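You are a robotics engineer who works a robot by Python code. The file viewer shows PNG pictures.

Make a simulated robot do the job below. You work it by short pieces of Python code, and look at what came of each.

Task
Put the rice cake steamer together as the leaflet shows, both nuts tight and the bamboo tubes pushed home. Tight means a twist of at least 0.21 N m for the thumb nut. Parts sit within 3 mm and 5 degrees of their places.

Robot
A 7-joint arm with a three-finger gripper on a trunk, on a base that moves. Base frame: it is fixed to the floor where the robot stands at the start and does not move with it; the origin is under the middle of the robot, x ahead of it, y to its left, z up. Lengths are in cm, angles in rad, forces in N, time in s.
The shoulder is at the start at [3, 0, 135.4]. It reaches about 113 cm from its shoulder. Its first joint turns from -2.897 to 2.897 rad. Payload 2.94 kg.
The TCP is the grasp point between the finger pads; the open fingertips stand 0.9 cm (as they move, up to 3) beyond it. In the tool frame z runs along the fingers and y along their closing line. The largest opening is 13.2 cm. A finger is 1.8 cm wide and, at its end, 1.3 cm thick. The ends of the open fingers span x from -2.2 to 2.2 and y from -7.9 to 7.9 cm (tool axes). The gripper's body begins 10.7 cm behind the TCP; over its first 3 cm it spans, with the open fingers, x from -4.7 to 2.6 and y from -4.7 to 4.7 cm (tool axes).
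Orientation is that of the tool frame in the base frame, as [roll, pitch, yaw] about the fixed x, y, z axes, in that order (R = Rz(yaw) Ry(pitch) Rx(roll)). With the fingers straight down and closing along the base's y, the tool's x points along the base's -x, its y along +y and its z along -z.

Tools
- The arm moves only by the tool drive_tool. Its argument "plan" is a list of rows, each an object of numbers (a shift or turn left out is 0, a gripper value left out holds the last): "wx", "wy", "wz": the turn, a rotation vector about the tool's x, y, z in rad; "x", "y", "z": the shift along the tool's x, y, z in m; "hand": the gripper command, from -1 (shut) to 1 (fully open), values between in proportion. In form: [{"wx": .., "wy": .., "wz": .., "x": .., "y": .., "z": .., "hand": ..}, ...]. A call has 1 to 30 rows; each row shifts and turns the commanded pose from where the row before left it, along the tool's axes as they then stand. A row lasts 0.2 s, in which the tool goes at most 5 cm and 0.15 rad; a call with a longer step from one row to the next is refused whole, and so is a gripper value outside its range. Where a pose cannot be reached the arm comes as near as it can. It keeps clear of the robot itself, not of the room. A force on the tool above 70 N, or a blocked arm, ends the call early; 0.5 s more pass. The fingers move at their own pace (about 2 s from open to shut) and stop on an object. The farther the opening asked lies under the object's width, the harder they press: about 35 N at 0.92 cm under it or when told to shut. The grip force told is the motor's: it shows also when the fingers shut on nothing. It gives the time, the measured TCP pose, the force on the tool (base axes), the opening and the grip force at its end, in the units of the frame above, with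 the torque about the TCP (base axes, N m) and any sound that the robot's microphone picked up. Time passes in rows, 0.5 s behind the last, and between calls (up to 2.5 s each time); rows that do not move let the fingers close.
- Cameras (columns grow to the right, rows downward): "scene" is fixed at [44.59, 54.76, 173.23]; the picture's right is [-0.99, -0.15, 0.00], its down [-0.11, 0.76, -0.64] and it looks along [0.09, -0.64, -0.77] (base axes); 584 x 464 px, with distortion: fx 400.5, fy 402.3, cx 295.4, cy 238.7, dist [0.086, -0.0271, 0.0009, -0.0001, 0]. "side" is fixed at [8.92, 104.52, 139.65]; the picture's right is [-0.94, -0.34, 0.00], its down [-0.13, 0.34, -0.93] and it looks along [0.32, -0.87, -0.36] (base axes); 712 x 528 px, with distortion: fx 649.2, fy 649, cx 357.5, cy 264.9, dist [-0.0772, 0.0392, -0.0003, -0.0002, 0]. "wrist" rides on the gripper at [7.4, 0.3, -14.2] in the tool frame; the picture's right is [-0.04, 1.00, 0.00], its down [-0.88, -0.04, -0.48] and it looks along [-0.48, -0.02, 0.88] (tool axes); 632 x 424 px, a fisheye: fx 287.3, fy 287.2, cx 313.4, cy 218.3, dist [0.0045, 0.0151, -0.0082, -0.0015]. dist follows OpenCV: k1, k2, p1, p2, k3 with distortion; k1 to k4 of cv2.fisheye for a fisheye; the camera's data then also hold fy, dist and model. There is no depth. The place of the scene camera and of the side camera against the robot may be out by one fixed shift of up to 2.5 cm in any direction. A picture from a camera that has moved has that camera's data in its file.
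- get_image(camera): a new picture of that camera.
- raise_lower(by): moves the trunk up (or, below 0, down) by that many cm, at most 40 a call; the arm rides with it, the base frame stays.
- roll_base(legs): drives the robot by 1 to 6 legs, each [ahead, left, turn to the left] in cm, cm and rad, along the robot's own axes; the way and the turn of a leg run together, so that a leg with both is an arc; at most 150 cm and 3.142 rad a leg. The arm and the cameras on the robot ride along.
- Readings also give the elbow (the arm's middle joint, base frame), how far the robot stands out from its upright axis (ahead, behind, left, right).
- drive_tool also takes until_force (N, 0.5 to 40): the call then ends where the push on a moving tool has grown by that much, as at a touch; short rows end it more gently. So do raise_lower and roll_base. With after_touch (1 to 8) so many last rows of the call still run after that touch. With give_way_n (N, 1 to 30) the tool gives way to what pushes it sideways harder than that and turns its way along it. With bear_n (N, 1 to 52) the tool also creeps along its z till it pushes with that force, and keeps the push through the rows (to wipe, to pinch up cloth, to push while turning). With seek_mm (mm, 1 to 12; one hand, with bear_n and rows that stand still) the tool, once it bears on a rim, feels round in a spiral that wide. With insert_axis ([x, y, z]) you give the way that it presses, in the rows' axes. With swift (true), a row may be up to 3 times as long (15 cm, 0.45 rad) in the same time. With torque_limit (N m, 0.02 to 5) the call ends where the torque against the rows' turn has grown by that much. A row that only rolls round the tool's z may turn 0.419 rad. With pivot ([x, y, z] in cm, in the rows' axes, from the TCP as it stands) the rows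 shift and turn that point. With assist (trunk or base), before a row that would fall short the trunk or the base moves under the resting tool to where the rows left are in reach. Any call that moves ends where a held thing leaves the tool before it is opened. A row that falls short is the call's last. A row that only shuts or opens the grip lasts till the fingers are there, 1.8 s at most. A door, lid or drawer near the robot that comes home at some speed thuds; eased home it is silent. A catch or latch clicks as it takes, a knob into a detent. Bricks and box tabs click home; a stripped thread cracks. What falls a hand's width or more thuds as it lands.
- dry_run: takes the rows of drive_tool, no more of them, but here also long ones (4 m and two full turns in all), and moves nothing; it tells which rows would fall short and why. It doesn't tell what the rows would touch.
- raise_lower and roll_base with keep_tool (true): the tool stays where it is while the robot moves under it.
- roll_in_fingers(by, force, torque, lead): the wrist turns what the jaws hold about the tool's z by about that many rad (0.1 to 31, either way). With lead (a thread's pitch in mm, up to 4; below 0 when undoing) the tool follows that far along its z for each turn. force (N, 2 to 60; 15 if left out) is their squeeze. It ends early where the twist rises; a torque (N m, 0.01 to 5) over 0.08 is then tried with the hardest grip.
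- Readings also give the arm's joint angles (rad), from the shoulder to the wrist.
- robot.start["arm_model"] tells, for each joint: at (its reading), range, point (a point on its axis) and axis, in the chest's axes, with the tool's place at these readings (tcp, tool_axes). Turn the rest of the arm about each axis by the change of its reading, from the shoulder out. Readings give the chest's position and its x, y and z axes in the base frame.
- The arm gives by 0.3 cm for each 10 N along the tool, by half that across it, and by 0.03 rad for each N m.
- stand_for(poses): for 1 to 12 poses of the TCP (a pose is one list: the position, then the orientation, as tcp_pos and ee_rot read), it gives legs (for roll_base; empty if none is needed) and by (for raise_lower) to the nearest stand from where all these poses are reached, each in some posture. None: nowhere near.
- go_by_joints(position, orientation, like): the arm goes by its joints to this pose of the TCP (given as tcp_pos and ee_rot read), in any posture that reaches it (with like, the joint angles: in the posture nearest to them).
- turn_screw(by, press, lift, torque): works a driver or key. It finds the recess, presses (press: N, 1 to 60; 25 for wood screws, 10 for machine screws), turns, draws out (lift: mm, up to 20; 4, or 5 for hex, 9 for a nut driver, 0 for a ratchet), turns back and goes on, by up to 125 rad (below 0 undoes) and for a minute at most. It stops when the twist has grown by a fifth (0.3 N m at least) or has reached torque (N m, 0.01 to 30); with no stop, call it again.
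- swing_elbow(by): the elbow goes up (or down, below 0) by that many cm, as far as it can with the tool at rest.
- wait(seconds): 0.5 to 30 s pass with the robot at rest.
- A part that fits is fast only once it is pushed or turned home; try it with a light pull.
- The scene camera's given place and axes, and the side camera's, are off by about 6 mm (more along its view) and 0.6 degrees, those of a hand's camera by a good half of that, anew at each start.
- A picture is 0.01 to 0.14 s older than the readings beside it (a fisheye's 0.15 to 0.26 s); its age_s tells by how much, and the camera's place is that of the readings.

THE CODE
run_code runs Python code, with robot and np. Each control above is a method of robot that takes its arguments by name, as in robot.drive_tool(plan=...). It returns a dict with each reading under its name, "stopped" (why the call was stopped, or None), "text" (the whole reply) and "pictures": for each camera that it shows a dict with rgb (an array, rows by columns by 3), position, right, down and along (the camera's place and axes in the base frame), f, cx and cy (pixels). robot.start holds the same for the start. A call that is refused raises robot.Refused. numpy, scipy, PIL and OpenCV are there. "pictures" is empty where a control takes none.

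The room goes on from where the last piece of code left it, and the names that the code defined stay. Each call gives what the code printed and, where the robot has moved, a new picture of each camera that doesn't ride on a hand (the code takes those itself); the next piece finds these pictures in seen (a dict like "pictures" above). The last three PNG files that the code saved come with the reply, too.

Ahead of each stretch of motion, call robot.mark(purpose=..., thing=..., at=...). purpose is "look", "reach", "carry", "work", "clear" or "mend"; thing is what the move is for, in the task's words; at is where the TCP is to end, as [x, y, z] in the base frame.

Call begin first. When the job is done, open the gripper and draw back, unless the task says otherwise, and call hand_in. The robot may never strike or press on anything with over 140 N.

Request:
begin()

```text
The code runs in /workdir/runs/start0.
clock: 0.0
tcp_pos: [11.74, -50.25, 109.97]
ee_rot: [3.141, -0.002, 3.14]
contact_force: [-0.4, 0.6, -0.2]
wrist_torque: [0.03, -0.01, 0.0]
grip_width: 13.19
gripper_force: 0.0
joint angles: [1.4, 0.183, 0.679, 1.677, 0.0, 0.6, -1.4]
elbow: [7.26, -23.44, 168.48]
trunk travel left (down, up): [-41.7, 12.3]
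robot x, y, heading: [0.2, 0.09, 0.001]
stands out: [27.0, 27.0, 27.0, 59.1]
chest position: [0.04, -0.35, 135.21]
chest axes: [[1.0, 0.0, -0.0012], [0.0, 1.0, 0.0029], [0.0012, -0.0029, 1.0]]
at 0 s; pictures: scene, side
```

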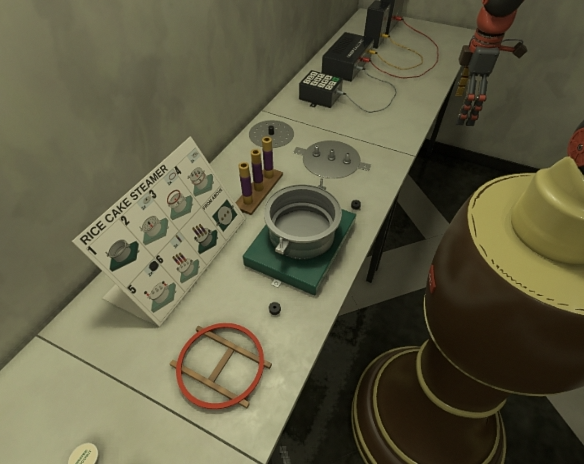

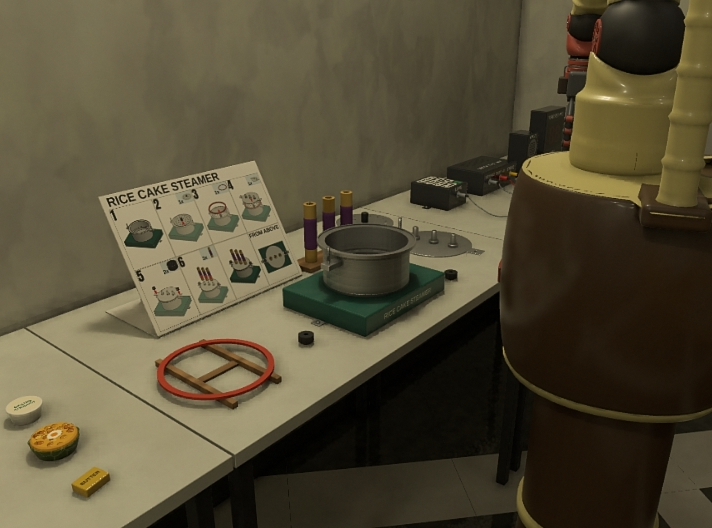

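```python
from PIL import Image
import cv2, json
print(robot.start.keys())
print(robot.start['arm_model'])
P=robot.start['pictures']
for k,v in P.items():
    print(k,{a:b for a,b in v.items() if a!='rgb'})
def crop(img,box,s,name):
    im=Image.fromarray(img).crop(box)
    im=im.resize((im.width*s,im.height*s),Image.LANCZOS); im.save(name)
crop(P['side']['rgb'],(90,150,320,345),5,'a.png')
crop(P['scene']['rgb'],(60,125,260,335),5,'b.png')
w=robot.get_image(camera='wrist')
print(w.keys()); print(w['text'])
wp=w['pictures']['wrist']
print({a:b for a,b in wp.items() if a!='rgb'})
crop(wp['rgb'],(0,0,632,424),2,'c.png')
```

```text
dict_keys(['stopped', 'text', 'clock', 'tcp_pos', 'ee_rot', 'contact_force', 'wrist_torque', 'grip_width', 'gripper_force', 'joint angles', 'elbow', 'trunk travel left (down, up)', 'robot x, y, heading', 'stands out', 'chest position', 'chest axes', 'pictures', 'arm_model'])
{'at': [1.39993, 0.18396, 0.67823, 1.67691, -0.00035, 0.60057, -1.39975], 'range': [[-2.86234, 2.86234], [-1.46608, 2.05949], [-0.45379, 1.65806], [0.03491, 2.56563], [-2.86234, 2.86234], [-2.00713, 2.00713], [-3.00197, 3.00197]], 'point': [[2.86, 0.34, -17.69], [2.84, 0.39, 0.11], [3.51, -3.57, 22.1], [6.84, -22.94, 33.56], [8.71, -33.71, 25.07], [11.44, -49.46, 1.99], [11.45, -49.49, -5.01]], 'axis': [[0.0012, -0.0029, -1.0], [0.9854, 0.1701, 0.0007], [0.9854, 0.1701, 0.0007], [0.9854, 0.1701, 0.0007], [0.0974, -0.5609, -0.8222], [0.9854, 0.1703, 0.0005], [0.0013, -0.0048, -1.0]], 'slides': [False, False, False, False, False, False, False], 'tcp': [11.48, -49.58, -24.81], 'tool_axes': [[-1.0, -0.0001, -0.0013], [-0.0001, 1.0, -0.0048], [0.0013, -0.0048, -1.0]]}
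scene {'position': array([ 44.59,  54.76, 173.23]), 'right': array([-0.9891, -0.1474,  0.    ]), 'down': array([-0.1129,  0.758 , -0.6424]), 'along': array([ 0.0947, -0.6354, -0.7663]), 'f': 400.5, 'cx': 295.4, 'cy': 238.7, 'fy': 402.3, 'dist': array([ 0.086 , -0.0271,  0.0009, -0.0001,  0.    ]), 'model': 'radial', 'age_s': 0.029}
wrist {'position': array([  4.4 , -49.87, 124.21]), 'right': array([4.180e-02, 9.992e-01, 8.000e-04]), 'down': array([ 0.8786, -0.0371,  0.4761]), 'along': array([ 0.4757, -0.0192, -0.8793]), 'f': 287.3, 'cx': 313.4, 'cy': 218.3, 'fy': 287.2, 'dist': array([ 0.0045,  0.0151, -0.0082, -0.0015]), 'model': 'fisheye', 'age_s': 0.245}
side {'position': array([  8.92, 104.52, 139.65]), 'right': array([-0.939 , -0.3439,  0.    ]), 'down': array([-0.1252,  0.3419, -0.9314]), 'along': array([ 0.3203, -0.8746, -0.3641]), 'f': 649.2, 'cx': 357.5, 'cy': 264.9, 'fy': 649.0, 'dist': array([-0.0772,  0.0392, -0.0003, -0.0002,  0.    ]), 'model': 'radial', 'age_s': 0.042}
dict_keys(['stopped', 'text', 'taken', 'pictures'])
taken
{'position': array([  4.4 , -49.87, 124.21]), 'right': array([4.180e-02, 9.992e-01, 8.000e-04]), 'down': array([ 0.8786, -0.0371,  0.4761]), 'along': array([ 0.4757, -0.0192, -0.8793]), 'f': 287.3, 'cx': 313.4, 'cy': 218.3, 'fy': 287.2, 'dist': array([ 0.0045,  0.0151, -0.0082, -0.0015]), 'model': 'fisheye', 'age_s': 0.245}
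at 0 s; pictures: a.png, b.png, c.png
```

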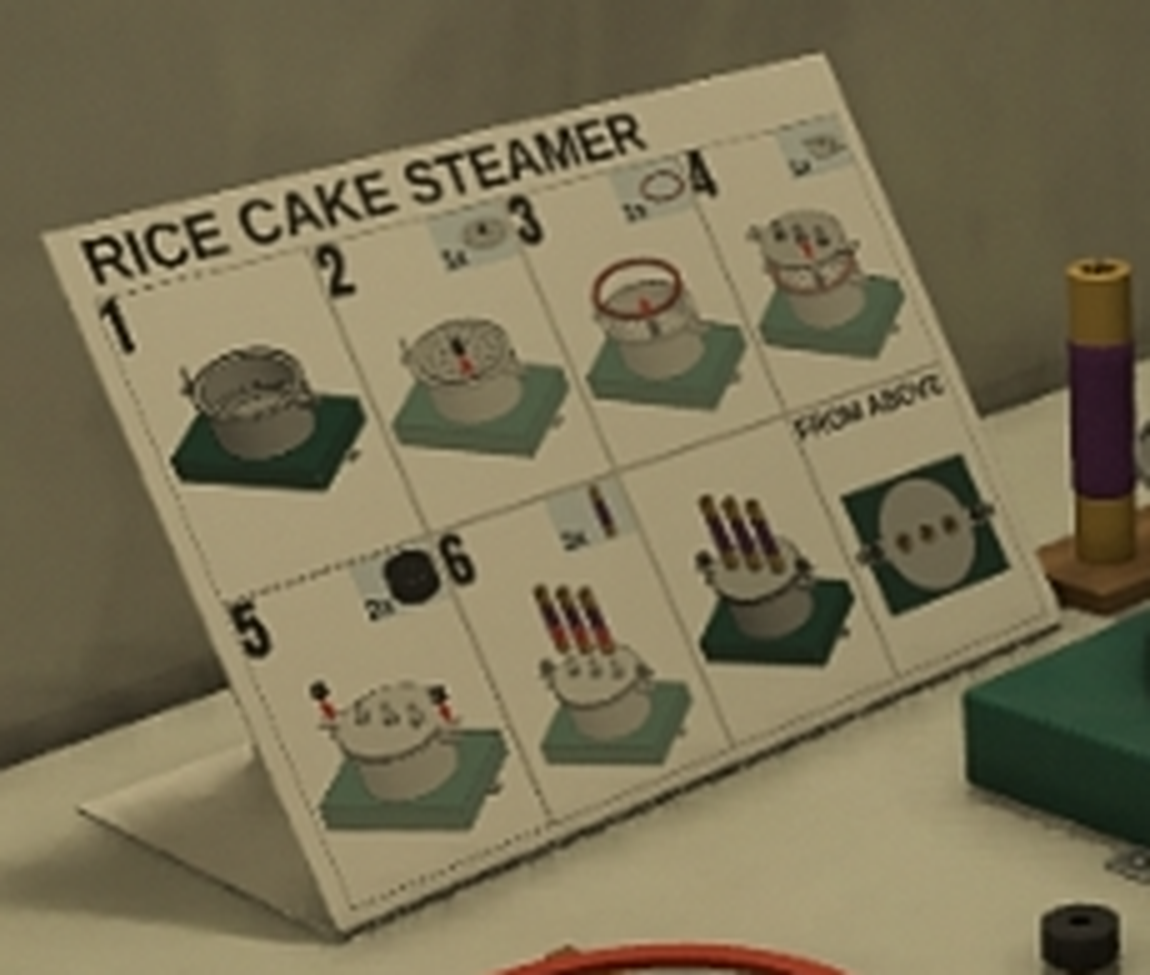

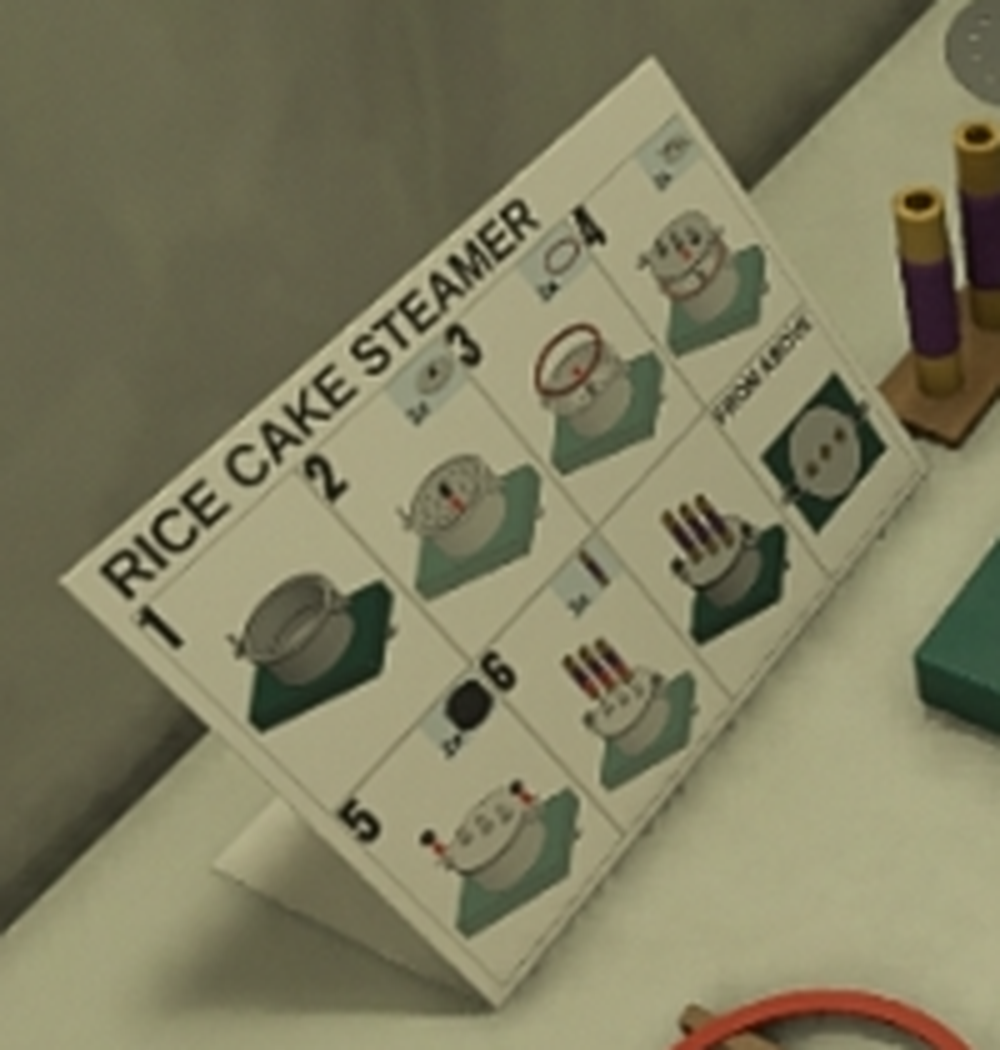

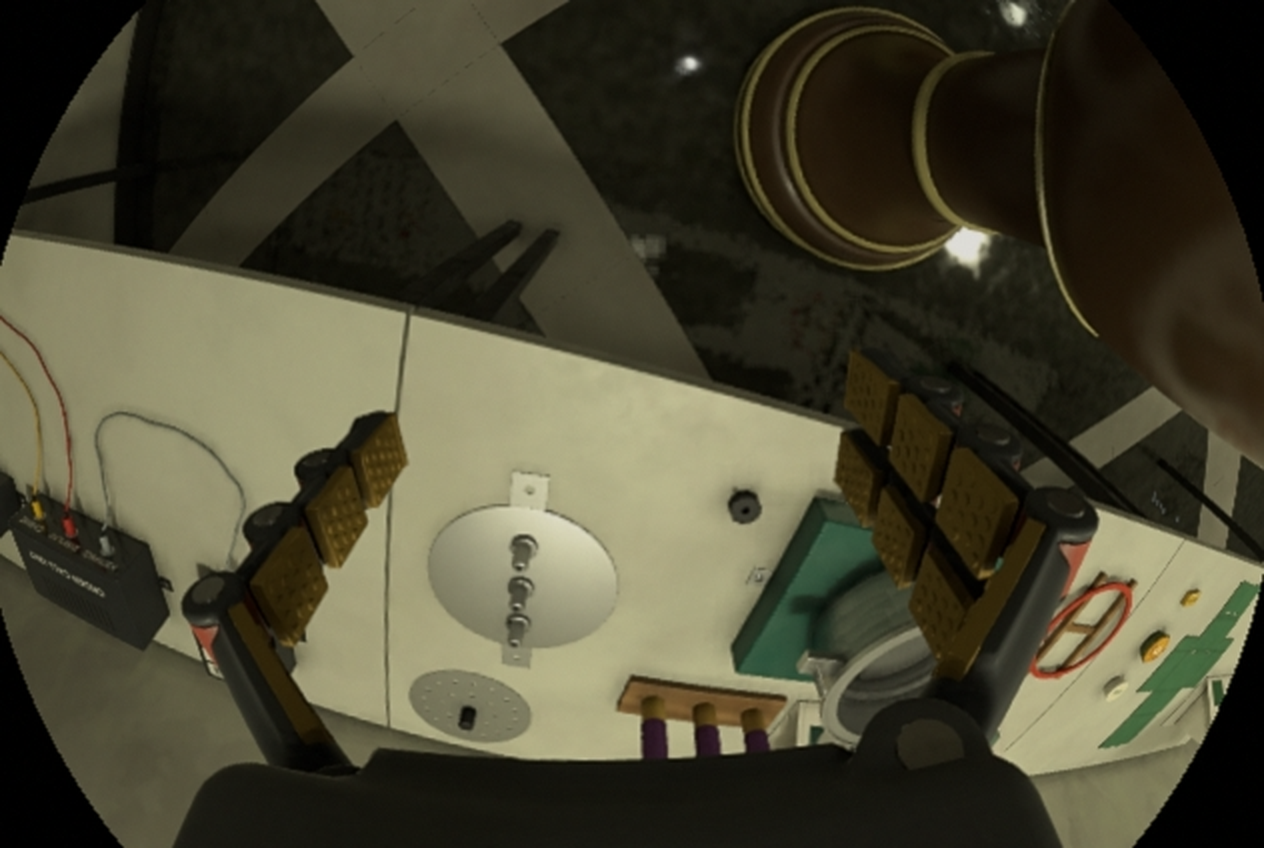

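```python
from scipy.spatial.transform import Rotation as Rot
from scipy.optimize import least_squares
def Rc(c):
    R=np.stack([c['right'],c['down'],c['along']],1).astype(float)
    U,_,Vt=np.linalg.svd(R); return U@Vt
def Kc(c): return np.array([[c['f'],0,c['cx']],[0,c['fy'],c['cy']],[0,0,1.]])
def proj(c,X):
    X=np.atleast_2d(np.array(X,float)); Y=(X-c['position'])@Rc(c)
    d=np.array(c['dist'],float)
    if c['model']=='fisheye':
        r=np.hypot(Y[:,0],Y[:,1]); th=np.arctan2(r,Y[:,2])
        td=th*(1+d[0]*th**2+d[1]*th**4+d[2]*th**6+d[3]*th**8)
        s=td/np.maximum(r,1e-12)
        return np.stack([c['f']*Y[:,0]*s+c['cx'],c['fy']*Y[:,1]*s+c['cy']],1)
    p,_=cv2.projectPoints(Y.reshape(-1,1,3),np.zeros(3),np.zeros(3),Kc(c),d)
    return p.reshape(-1,2)
def ray(c,uv):
    uv=np.atleast_2d(np.array(uv,float)); d=np.array(c['dist'],float)
    if c['model']=='fisheye':
        x=(uv[:,0]-c['cx'])/c['f']; y=(uv[:,1]-c['cy'])/c['fy']; td=np.hypot(x,y); th=td.copy()
        for _ in range(30):
            th=td/(1+d[0]*th**2+d[1]*th**4+d[2]*th**6+d[3]*th**8)
        s=np.sin(th)/np.maximum(td,1e-12); v=np.stack([x*s,y*s,np.cos(th)],1)
    else:
        n=cv2.undistortPoints(uv.reshape(-1,1,2),Kc(c),d).reshape(-1,2)
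        v=np.c_[n,np.ones(len(n))]; v/=np.linalg.norm(v,axis=1)[:,None]
    return v@Rc(c).T
def onz(c,uv,z):
    r=ray(c,uv); t=(z-c['position'][2])/r[:,2]
    return np.squeeze(c['position']+r*t[:,None])
def tri(obs):
    A=np.zeros((3,3));b=np.zeros(3)
    for c,uv in obs:
        r=ray(c,uv)[0]; M=np.eye(3)-np.outer(r,r); A+=M; b+=M@c['position']
    X=np.linalg.solve(A,b)
    return X,[np.round(proj(c,X)[0]-uv,1).tolist() for c,uv in obs]
def snap(cam,n=6):
    ps=[robot.get_image(camera=cam)['pictures'][cam] for _ in range(n)]
    c=dict(ps[-1]); c['rgb']=np.mean([p['rgb'].astype(float) for p in ps],0).round().astype(np.uint8); return c
from PIL import ImageDraw
def zoom(c,box,s,name,pts=None,gain=1.0,gamma=1.0,tick=10,curves=None):
    img=c['rgb'] if isinstance(c,dict) else c
    img=(255*np.clip(img/255.*gain,0,1)**gamma).astype(np.uint8)
    box=tuple(int(b) for b in box)
    im=Image.fromarray(img).crop(box); im=im.resize((im.width*s,im.height*s),Image.BICUBIC)
    d=ImageDraw.Draw(im)
    f=lambda u,v:((u-box[0]+.5)*s,(v-box[1]+.5)*s)
    for u in range(-(-box[0]//tick)*tick,box[2],tick):
        x,_=f(u,0); d.line([x,0,x,6],fill=(0,255,255)); d.text((x-8,7),str(u),fill=(0,255,255))
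    for v in range(-(-box[1]//tick)*tick,box[3],tick):
        _,y=f(0,v); d.line([0,y,6,y],fill=(0,255,255)); d.text((8,y-5),str(v),fill=(0,255,255))
    if pts is not None:
        for u,v in np.atleast_2d(pts):
            x,y=f(u,v); d.line([x-4,y,x+4,y],fill=(255,0,255)); d.line([x,y-4,x,y+4],fill=(255,0,255))
    if curves is not None:
        for cv in curves:
            for u,v in cv:
                x,y=f(u,v); d.ellipse([x-1,y-1,x+1,y+1],fill=(0,255,0))
    im.save(name)
S0=snap('scene',10); D0=snap('side',10); W0=snap('wrist',10)
zoom(S0,(230,110,380,300),6,'a.png',gain=1.2)
zoom(D0,(275,180,495,355),6,'b.png',gain=1.5)
zoom(W0,(190,220,450,390),5,'c.png',gain=1.1)
```

```text
at 0 s; pictures: a.png, b.png, c.png
```

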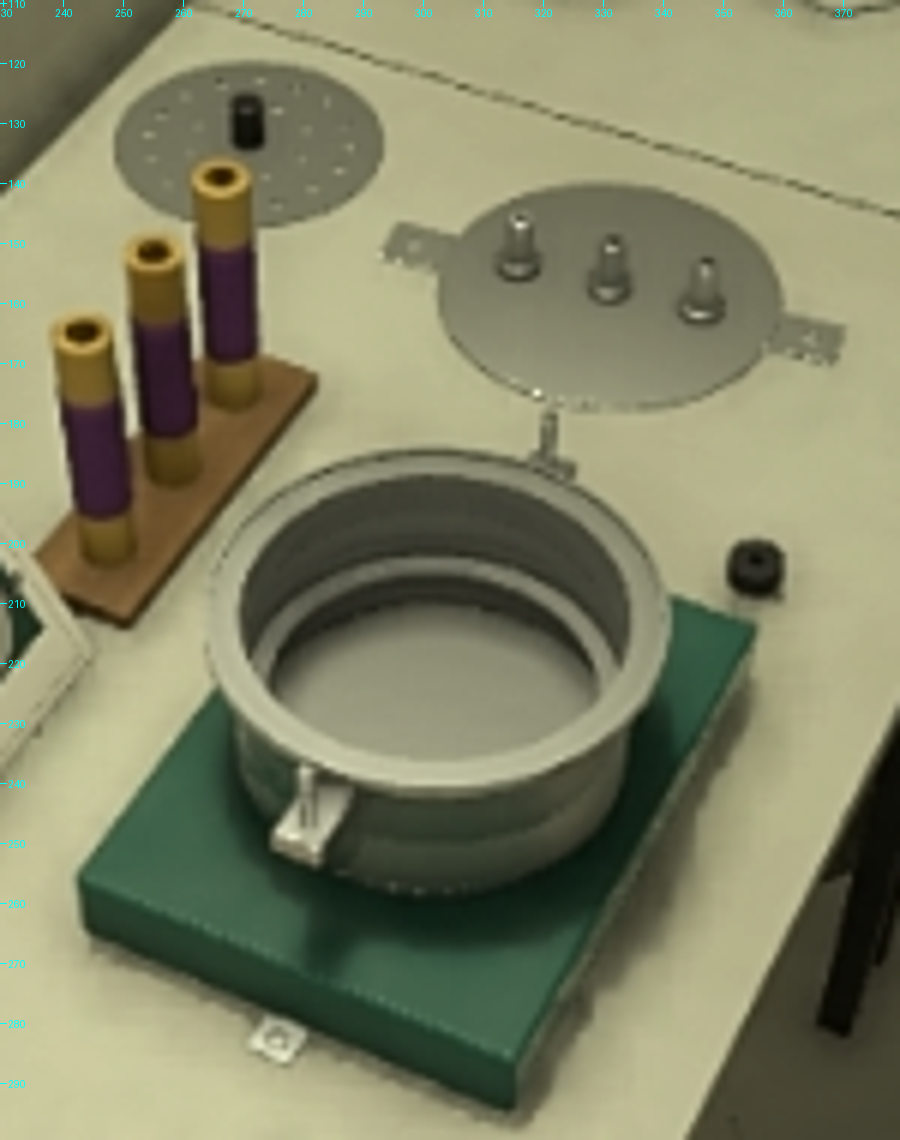

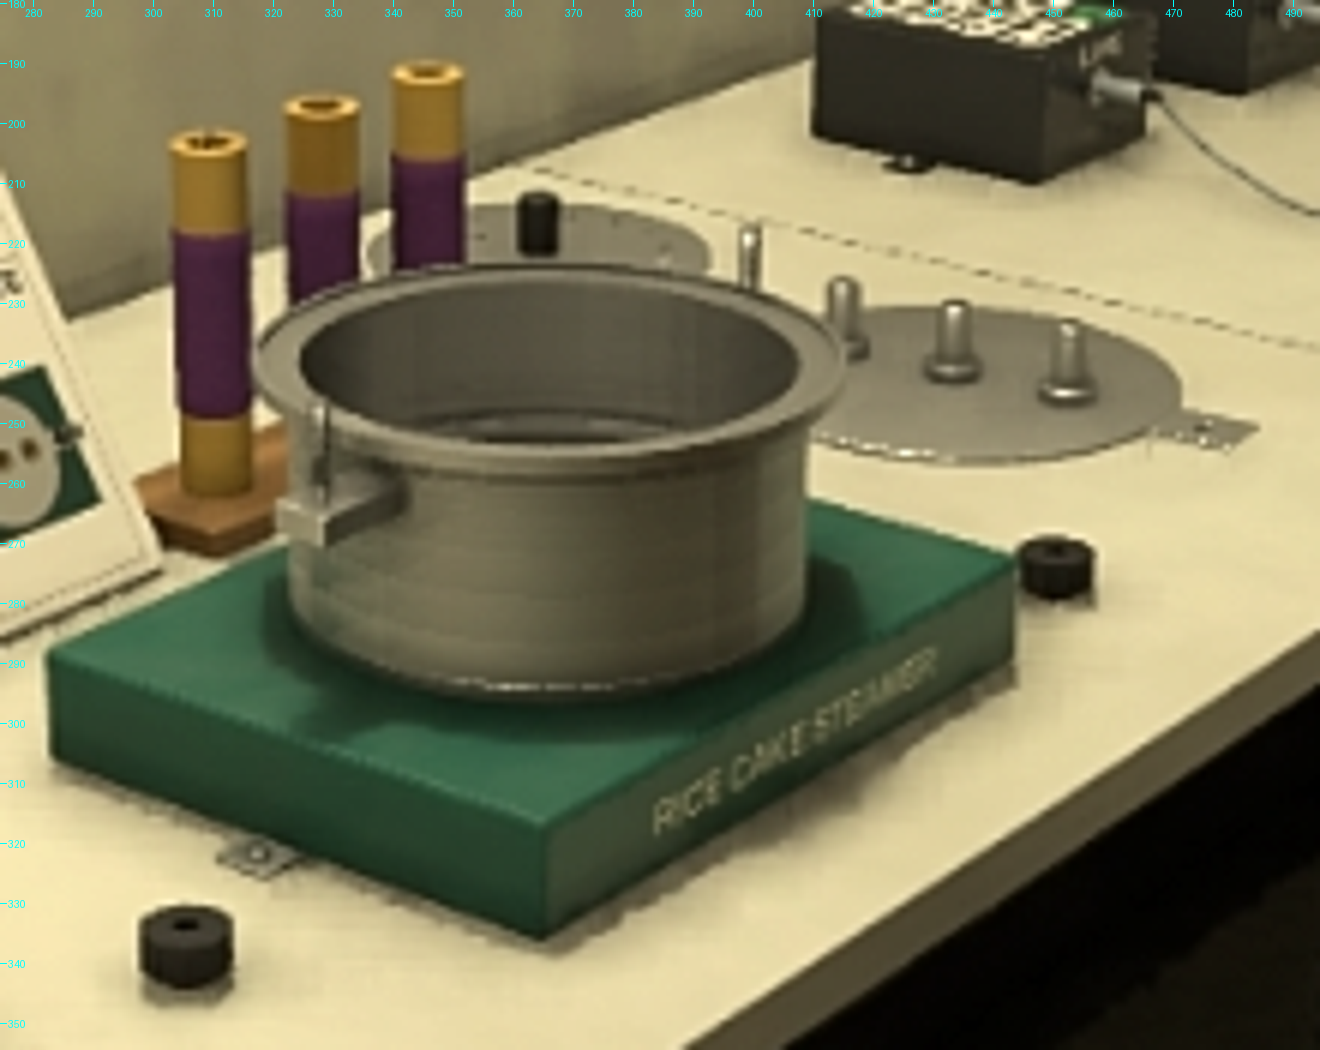

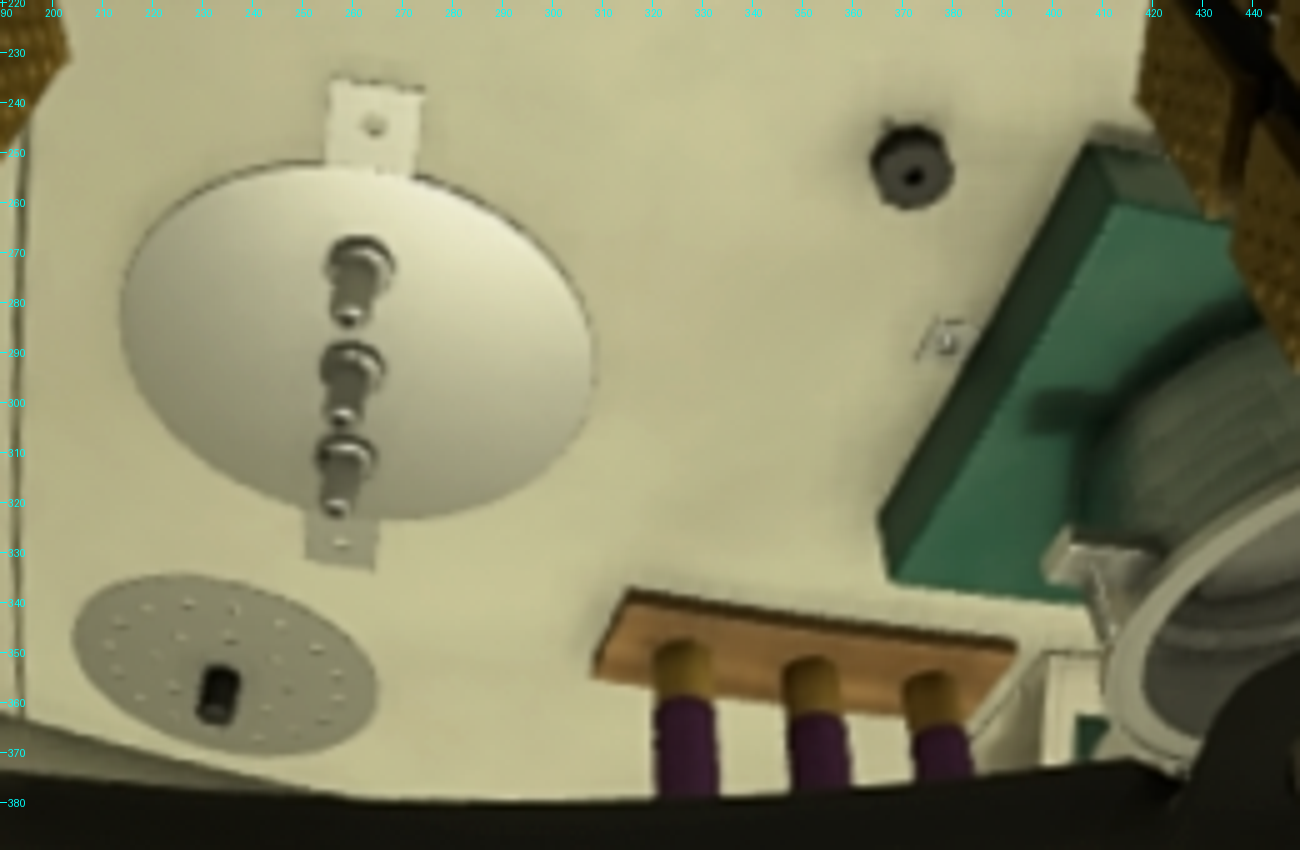

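```python
# name: scene, side, wrist
F={'knobtop':((270.7,126.3),(364.2,212.3),(232.5,362)),
'noz1':((347.2,153),(452.7,233.3),(259.5,283)),
'noz2':((331.7,149.3),(433.5,230),(257.8,303)),
'noz3':((316,145.5),(415,226.2),(256.6,321)),
'ear1':((364.3,165.8),(475,250.6),(264.5,244.4)),
'ear2':((298.4,150.5),None,(257.7,328)),
'nutA':((355.4,202.5),(450.5,270.5),(372.1,254.5)),
'nutB':((274.6,307),(305.5,333.5),None),
'studA':((321,178.5),(399.5,217.5),None),
'studB':((280.3,237.5),(327.5,246.5),None),
'tube1':((266.3,138.9),(345.8,191.5),None),
'tube2':((255.2,151.2),(328,197),None),
'tube3':((243.3,164.7),(309.2,203.2),None),
'baseFR':((355.5,213.8),(443.5,273),(412.5,260.5)),
'baseFL':((315.3,286),(365,317),None),
'baseBL':((242.5,255.5),(282.5,288.8),None),
'screwL':((275.8,282.8),(318,322),None),
'rack_b':((250.5,214),(311,272),None),
}
for k,(a,b,c) in F.items():
    o=[(C,u) for C,u in ((S0,a),(D0,b),(W0,c)) if u is not None]
    X,r=tri(o); s=f'{k:8s} {np.round(X,2)} {r}'
    if c is not None and b is not None: s+=f'  SW {np.round(tri([o[0],o[2]])[0],2)} SD {np.round(tri(o[:2])[0],2)}'
    print(s)
zoom(S0,(160,295,300,420),8,'a.png',gain=1.2)
zoom(D0,(145,320,325,420),7,'b.png',gain=1.5)
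# leaflet rectified
src=np.float32([[98.5,196.5],[254.5,160.5],[302,275],[158.5,337]])
H=cv2.getPerspectiveTransform(src,np.float32([[0,0],[1400,0],[1400,1000],[0,1000]]))
Image.fromarray(np.clip(cv2.warpPerspective(D0['rgb'],H,(1400,1000),flags=cv2.INTER_CUBIC)*1.6,0,255).astype(np.uint8)).save('c.png')
```

```text
knobtop  [ 72.97 -75.51  81.51] [[1.7, 0.6], [-0.9, 2.4], [-1.2, 3.4]]  SW [ 73.57 -75.88  80.64] SD [ 73.11 -75.32  82.14]
noz1     [ 42.45 -62.47  82.38] [[2.4, 0.7], [-0.6, 2.6], [-1.7, 5.8]]  SW [ 42.81 -62.79  81.41] SD [ 42.88 -62.7   82.79]
noz2     [ 48.19 -63.79  82.29] [[2.2, 0.9], [-0.6, 2.5], [-1.7, 5.3]]  SW [ 48.56 -64.09  81.4 ] SD [ 48.59 -64.11  82.68]
noz3     [ 53.99 -65.07  82.34] [[2.3, 0.9], [-1.0, 2.5], [-1.7, 4.9]]  SW [ 54.49 -65.38  81.43] SD [ 54.39 -65.5   82.7 ]
ear1     [ 35.73 -60.98  78.7 ] [[2.7, 0.5], [-0.4, 2.6], [-1.6, 6.1]]  SW [ 36.02 -61.33  77.61] SD [ 36.22 -61.12  79.09]
ear2     [ 61.28 -66.72  77.65] [[0.7, 1.7], [-1.4, 2.2]]
nutA     [ 37.94 -40.19  80.39] [[3.1, 0.5], [-0.3, 3.0], [-1.5, 6.5]]  SW [ 38.15 -40.2   79.52] SD [ 38.46 -40.25  80.84]
nutB     [57.69  1.88 80.93] [[1.2, -0.5], [-1.7, 0.4]]
studA    [ 49.84 -34.23  94.86] [[1.6, -0.7], [-2.0, 0.7]]
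studB    [ 57.85 -10.27  94.86] [[1.3, -0.6], [-1.7, 0.5]]
tube1    [ 69.01 -49.33  95.59] [[1.4, -0.6], [-1.7, 0.5]]
tube2    [ 71.22 -42.64  95.65] [[1.3, -0.5], [-1.6, 0.4]]
tube3    [ 73.41 -35.88  95.63] [[1.3, -0.5], [-1.6, 0.4]]
baseFR   [ 37.96 -32.67  82.8 ] [[2.7, 0.8], [0.0, 2.3], [-1.5, 5.8]]  SW [ 38.06 -32.62  82.23] SD [ 38.45 -32.96  83.03]
baseFL   [47.74 -4.74 83.13] [[1.3, -0.6], [-1.8, 0.5]]
baseBL   [ 69.35 -11.83  83.13] [[1.1, -0.5], [-1.6, 0.3]]
screwL   [58.92 -6.81 79.15] [[1.4, -0.6], [-2.0, 0.5]]
rack_b   [ 71.63 -31.62  79.22] [[1.5, -0.6], [-2.1, 0.5]]
at 0 s; pictures: a.png, b.png, c.png
```

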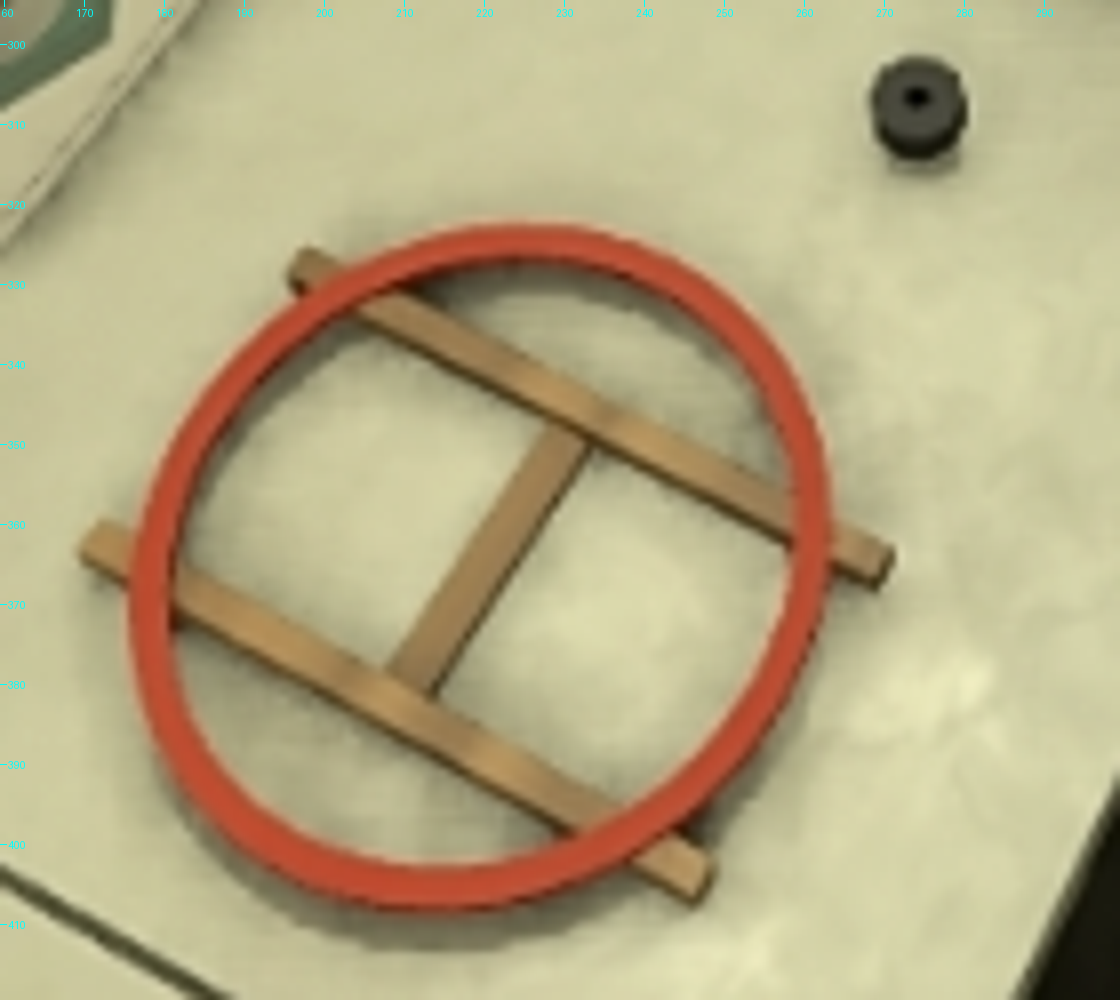

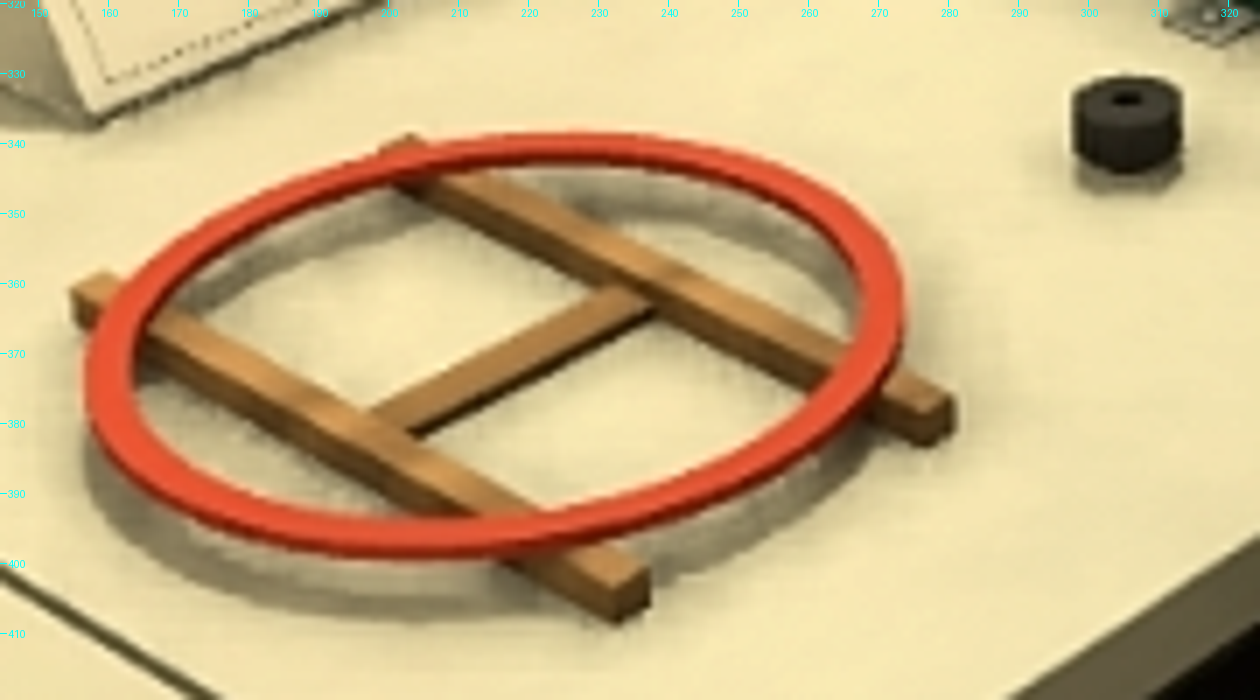

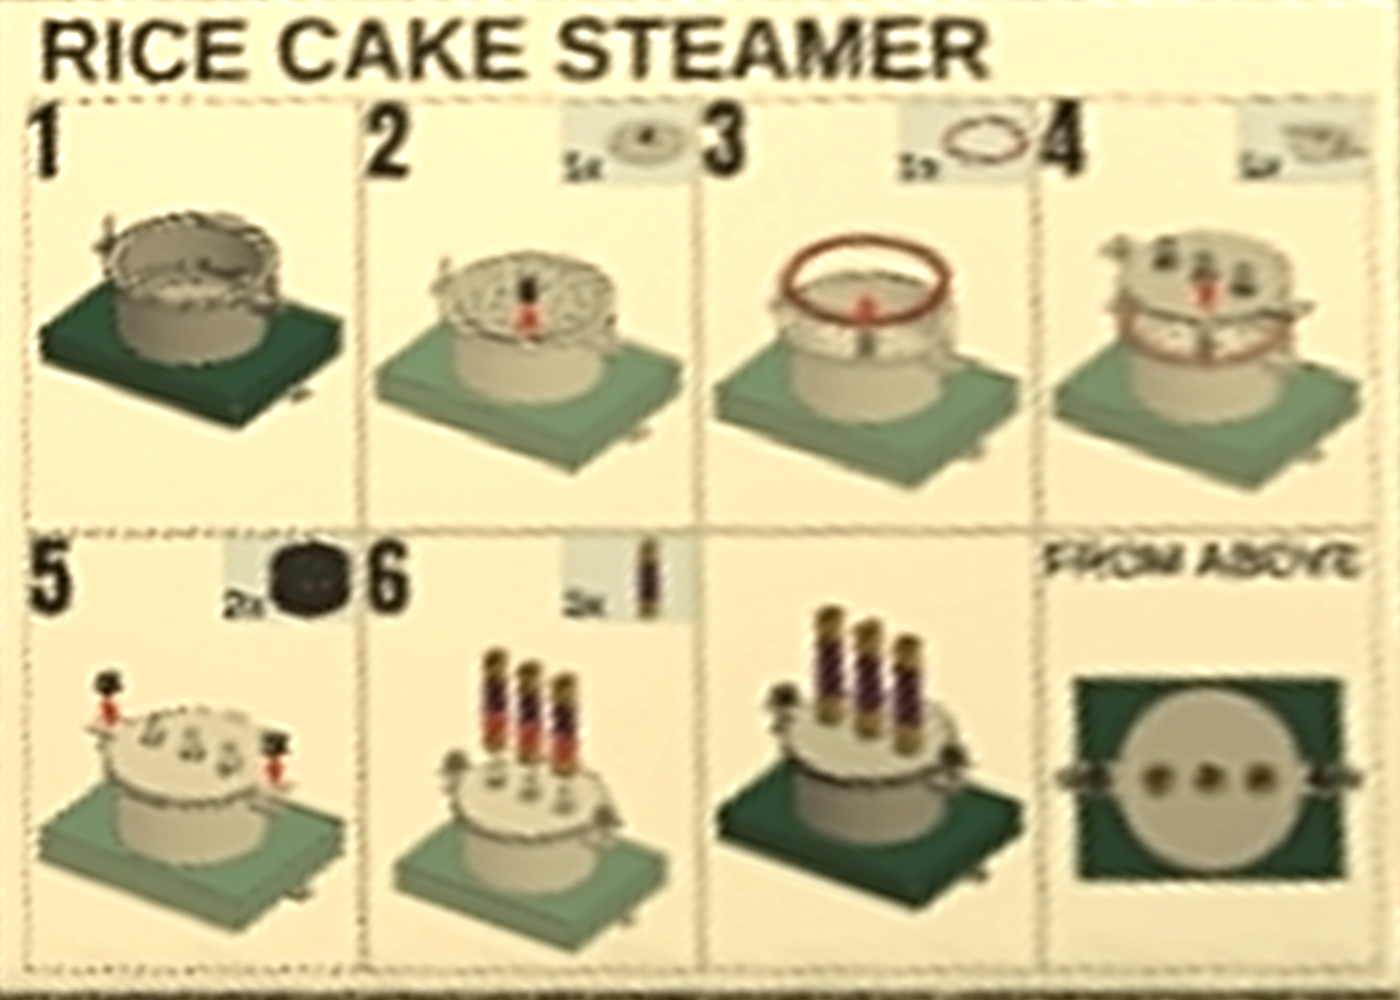

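```python
for uv in [(266,463),(345,297),(414,156)]:
    print('scene edge',np.round(onz(S0,uv,78.6),1))
for uv in [(233,456),(390,354),(494,285)]:
    print('side edge',np.round(onz(D0,uv,78.8),1))
for uv in [(205,155),(350,190),(420,212),(10,117)]:
    print('wrist edge',np.round(onz(W0,uv,77.6),1))
print('leaflet',[np.round(tri([(S0,a),(D0,b)])[0],1) for a,b in [((72,241),(98.5,196.5)),((190.5,136),(254.5,160.5)),((245,218),(302,275)),((159.5,326),(158.5,337))]])
print('ring',[np.round(onz(S0,uv,80.4),1) for uv in [(225,322.3),(263.3,360),(213,408),(175.5,370)]])
def Rdown(yaw,tilt=0,az=None):
    # yaw: heading that the tool's -x points to (camera sits behind); tilt: fingers lean toward az
    R=Rot.from_euler('z',yaw).as_matrix()@np.diag([-1.,1,-1])
    if tilt:
        az=yaw if az is None else az
        R=Rot.from_rotvec(tilt*np.array([np.sin(az),-np.cos(az),0])).as_matrix()@R
    return R
def eul(R): return Rot.from_matrix(R).as_euler('xyz').tolist()
for t in (0,0.2,0.35):
    r=robot.stand_for(poses=[[73.3,-75.7,82]+eul(Rdown(-0.6,t)),[53.8,-22.2,89]+eul(Rdown(0,t))])
    print(t,r['text'])
r=robot.stand_for(poses=[[64,16,82]+eul(Rdown(0)),[48,-64,82]+eul(Rdown(0)),[69,-49.3,95]+eul(Rdown(0)),[69,-49.3,115]+eul(Rdown(0))]); print(r['text'])
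zoom(D0,(480,0,712,300),3,'a.png',gain=1.6,tick=20)
zoom(S0,(440,0,584,150),6,'b.png',gain=1.6)
zoom(W0,(80,160,560,400),3,'c.png',gain=1.6,tick=20)
```

```text
scene edge [53.4 36.7 78.6]
scene edge [39.8 -5.2 78.6]
scene edge [ 18.9 -69.3  78.6]
side edge [53.1 37.5 78.8]
side edge [40.6  0.1 78.8]
side edge [ 27.2 -40.5  78.8]
wrist edge [ 16.3 -69.3  77.6]
wrist edge [ 24.2 -44.2  77.6]
wrist edge [ 29.1 -30.5  77.6]
wrist edge [  -1.6 -123.8   77.6]
leaflet [array([ 99.7,   6.5, 106. ]), array([ 86.7, -33.5, 105.8]), array([ 73.2, -29.9,  78.9]), array([86.1, 10.5, 79.2])]
ring [array([69.8,  8. , 80.4]), array([58.1, 16.3, 80.4]), array([66.9, 28.5, 80.4]), array([78. , 21.5, 80.4])]
0 legs: [[15.0, -30.0, 0.0]]
by: -10.0
0.2 legs: [[15.0, -30.0, 0.0]]
by: -10.0
0.35 legs: [[15.0, -30.0, 0.0]]
by: 0.0
legs: [[7.5, -15.0, 0.0]]
by: 0.0
at 0 s; pictures: scene, side, a.png, b.png, c.png
```

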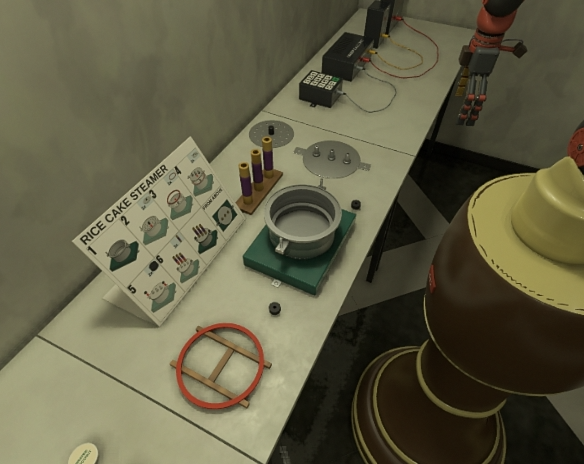

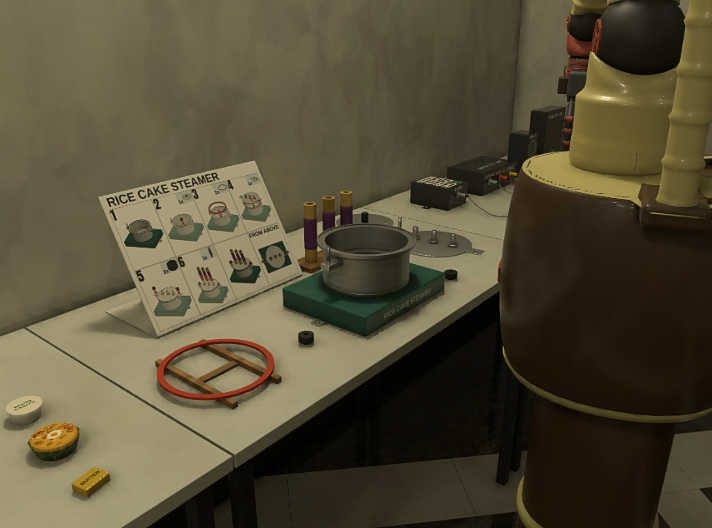

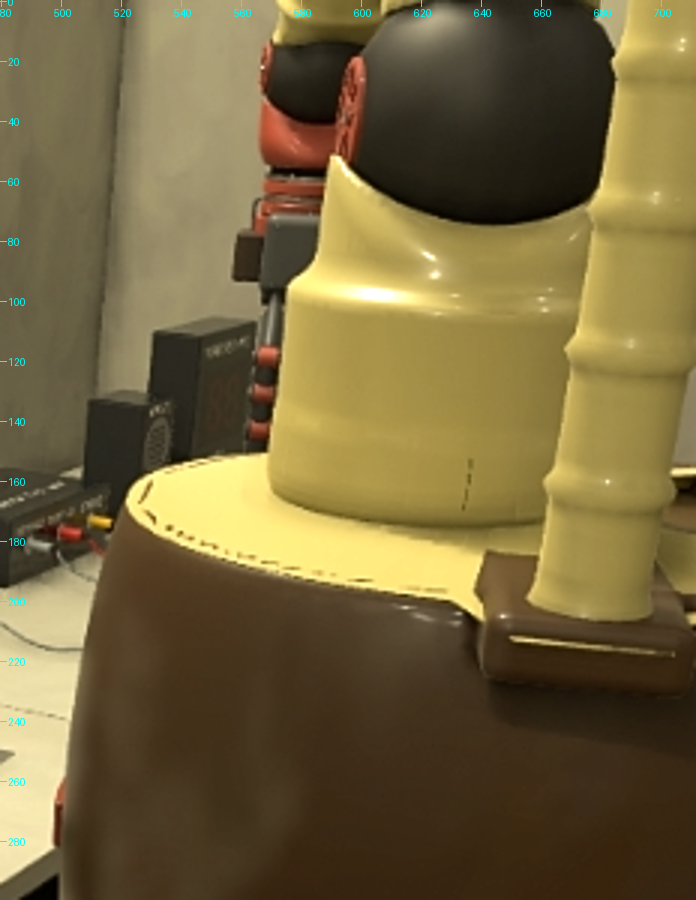

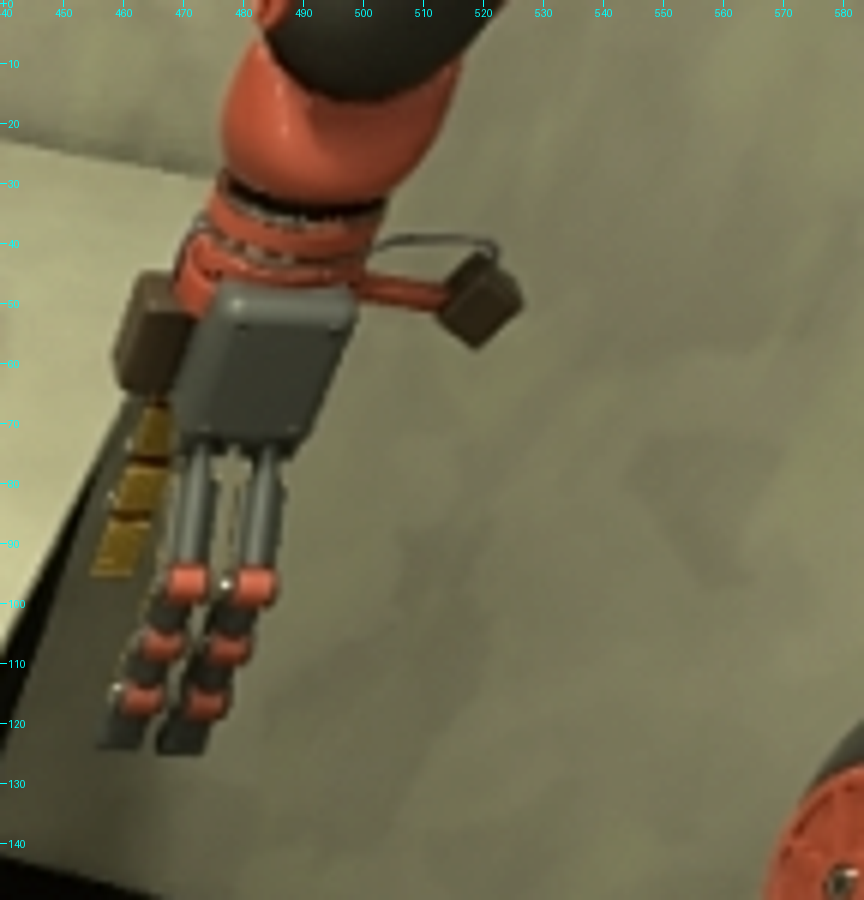

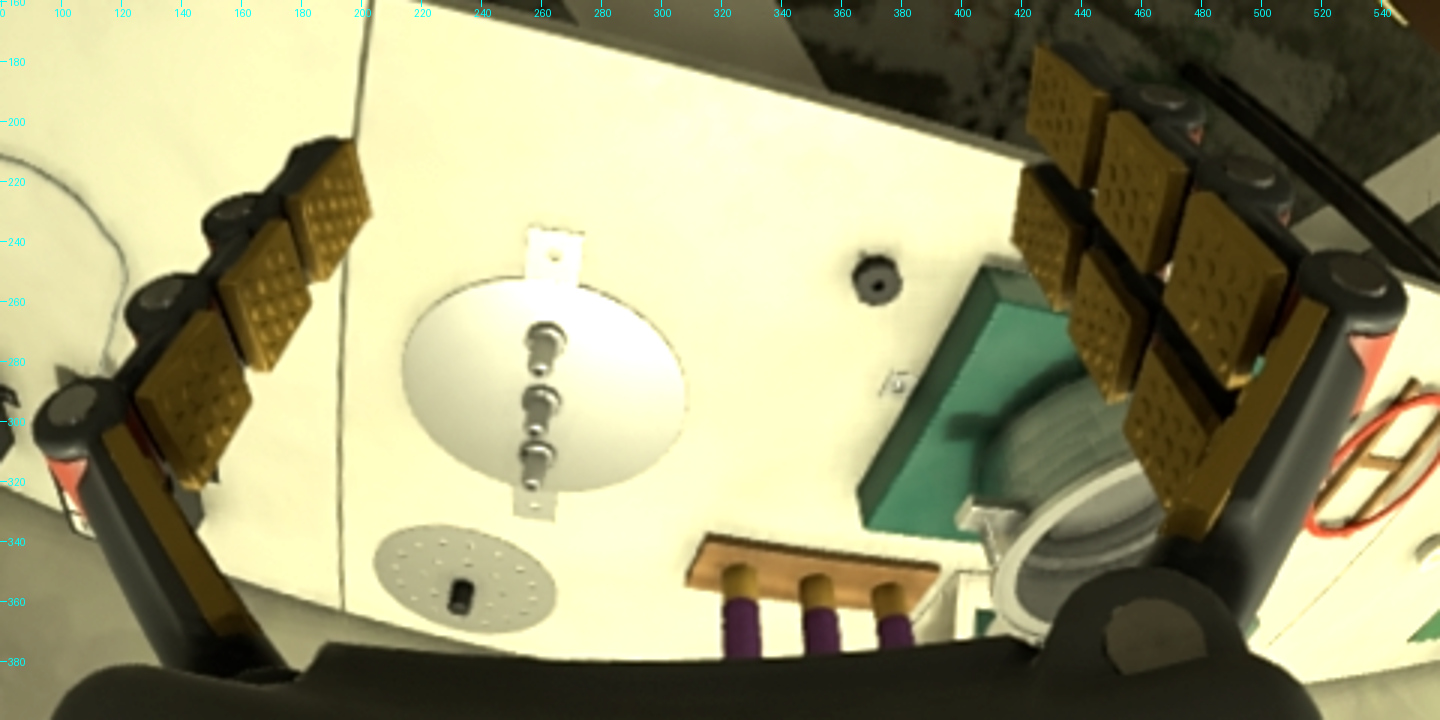

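```python
st=robot.start
def Rof(r): return Rot.from_euler('xyz',r['ee_rot']).as_matrix()
W0['tcp']=np.array(st['tcp_pos']); W0['R']=Rof(st)
def t2b(c,p): return c['tcp']+np.atleast_2d(p)@c['R'].T
pads=[[x,-6.6,0.9] for x in(-.9,.9)]+[[x,6.6,0.9] for x in(-2.2,-.4,.4,2.2)]
pp=proj(W0,t2b(W0,pads)); print(pp)
zoom(W0,(110,190,220,330),8,'a.png',pts=pp,gain=2.0)
zoom(W0,(405,165,520,330),7,'b.png',pts=pp,gain=2.0)
tips=[[x,7.25,0.9] for x in(-2.2,-.4,.4,2.2)]+[[x,-6.6,0.9] for x in(-.9,.9)]
pp=proj(S0,t2b(W0,tips)); print(pp)
zoom(S0,(440,70,500,135),14,'c.png',pts=pp,gain=2.0,tick=5)
```

```text
[[208.35805009 222.67598444]
 [202.48714429 196.78619865]
 [415.71800015 233.02721807]
 [419.45340505 208.06979397]
 [421.04696703 196.22960481]
 [424.38552059 167.99394198]]
[[463.72220611 127.52068932]
 [470.87511499 128.00783788]
 [474.06778331 128.2241662 ]
 [481.28230644 128.71060713]
 [463.36534952  99.1934198 ]
 [469.99525215  99.58426233]]
at 0 s; pictures: a.png, b.png, c.png
```

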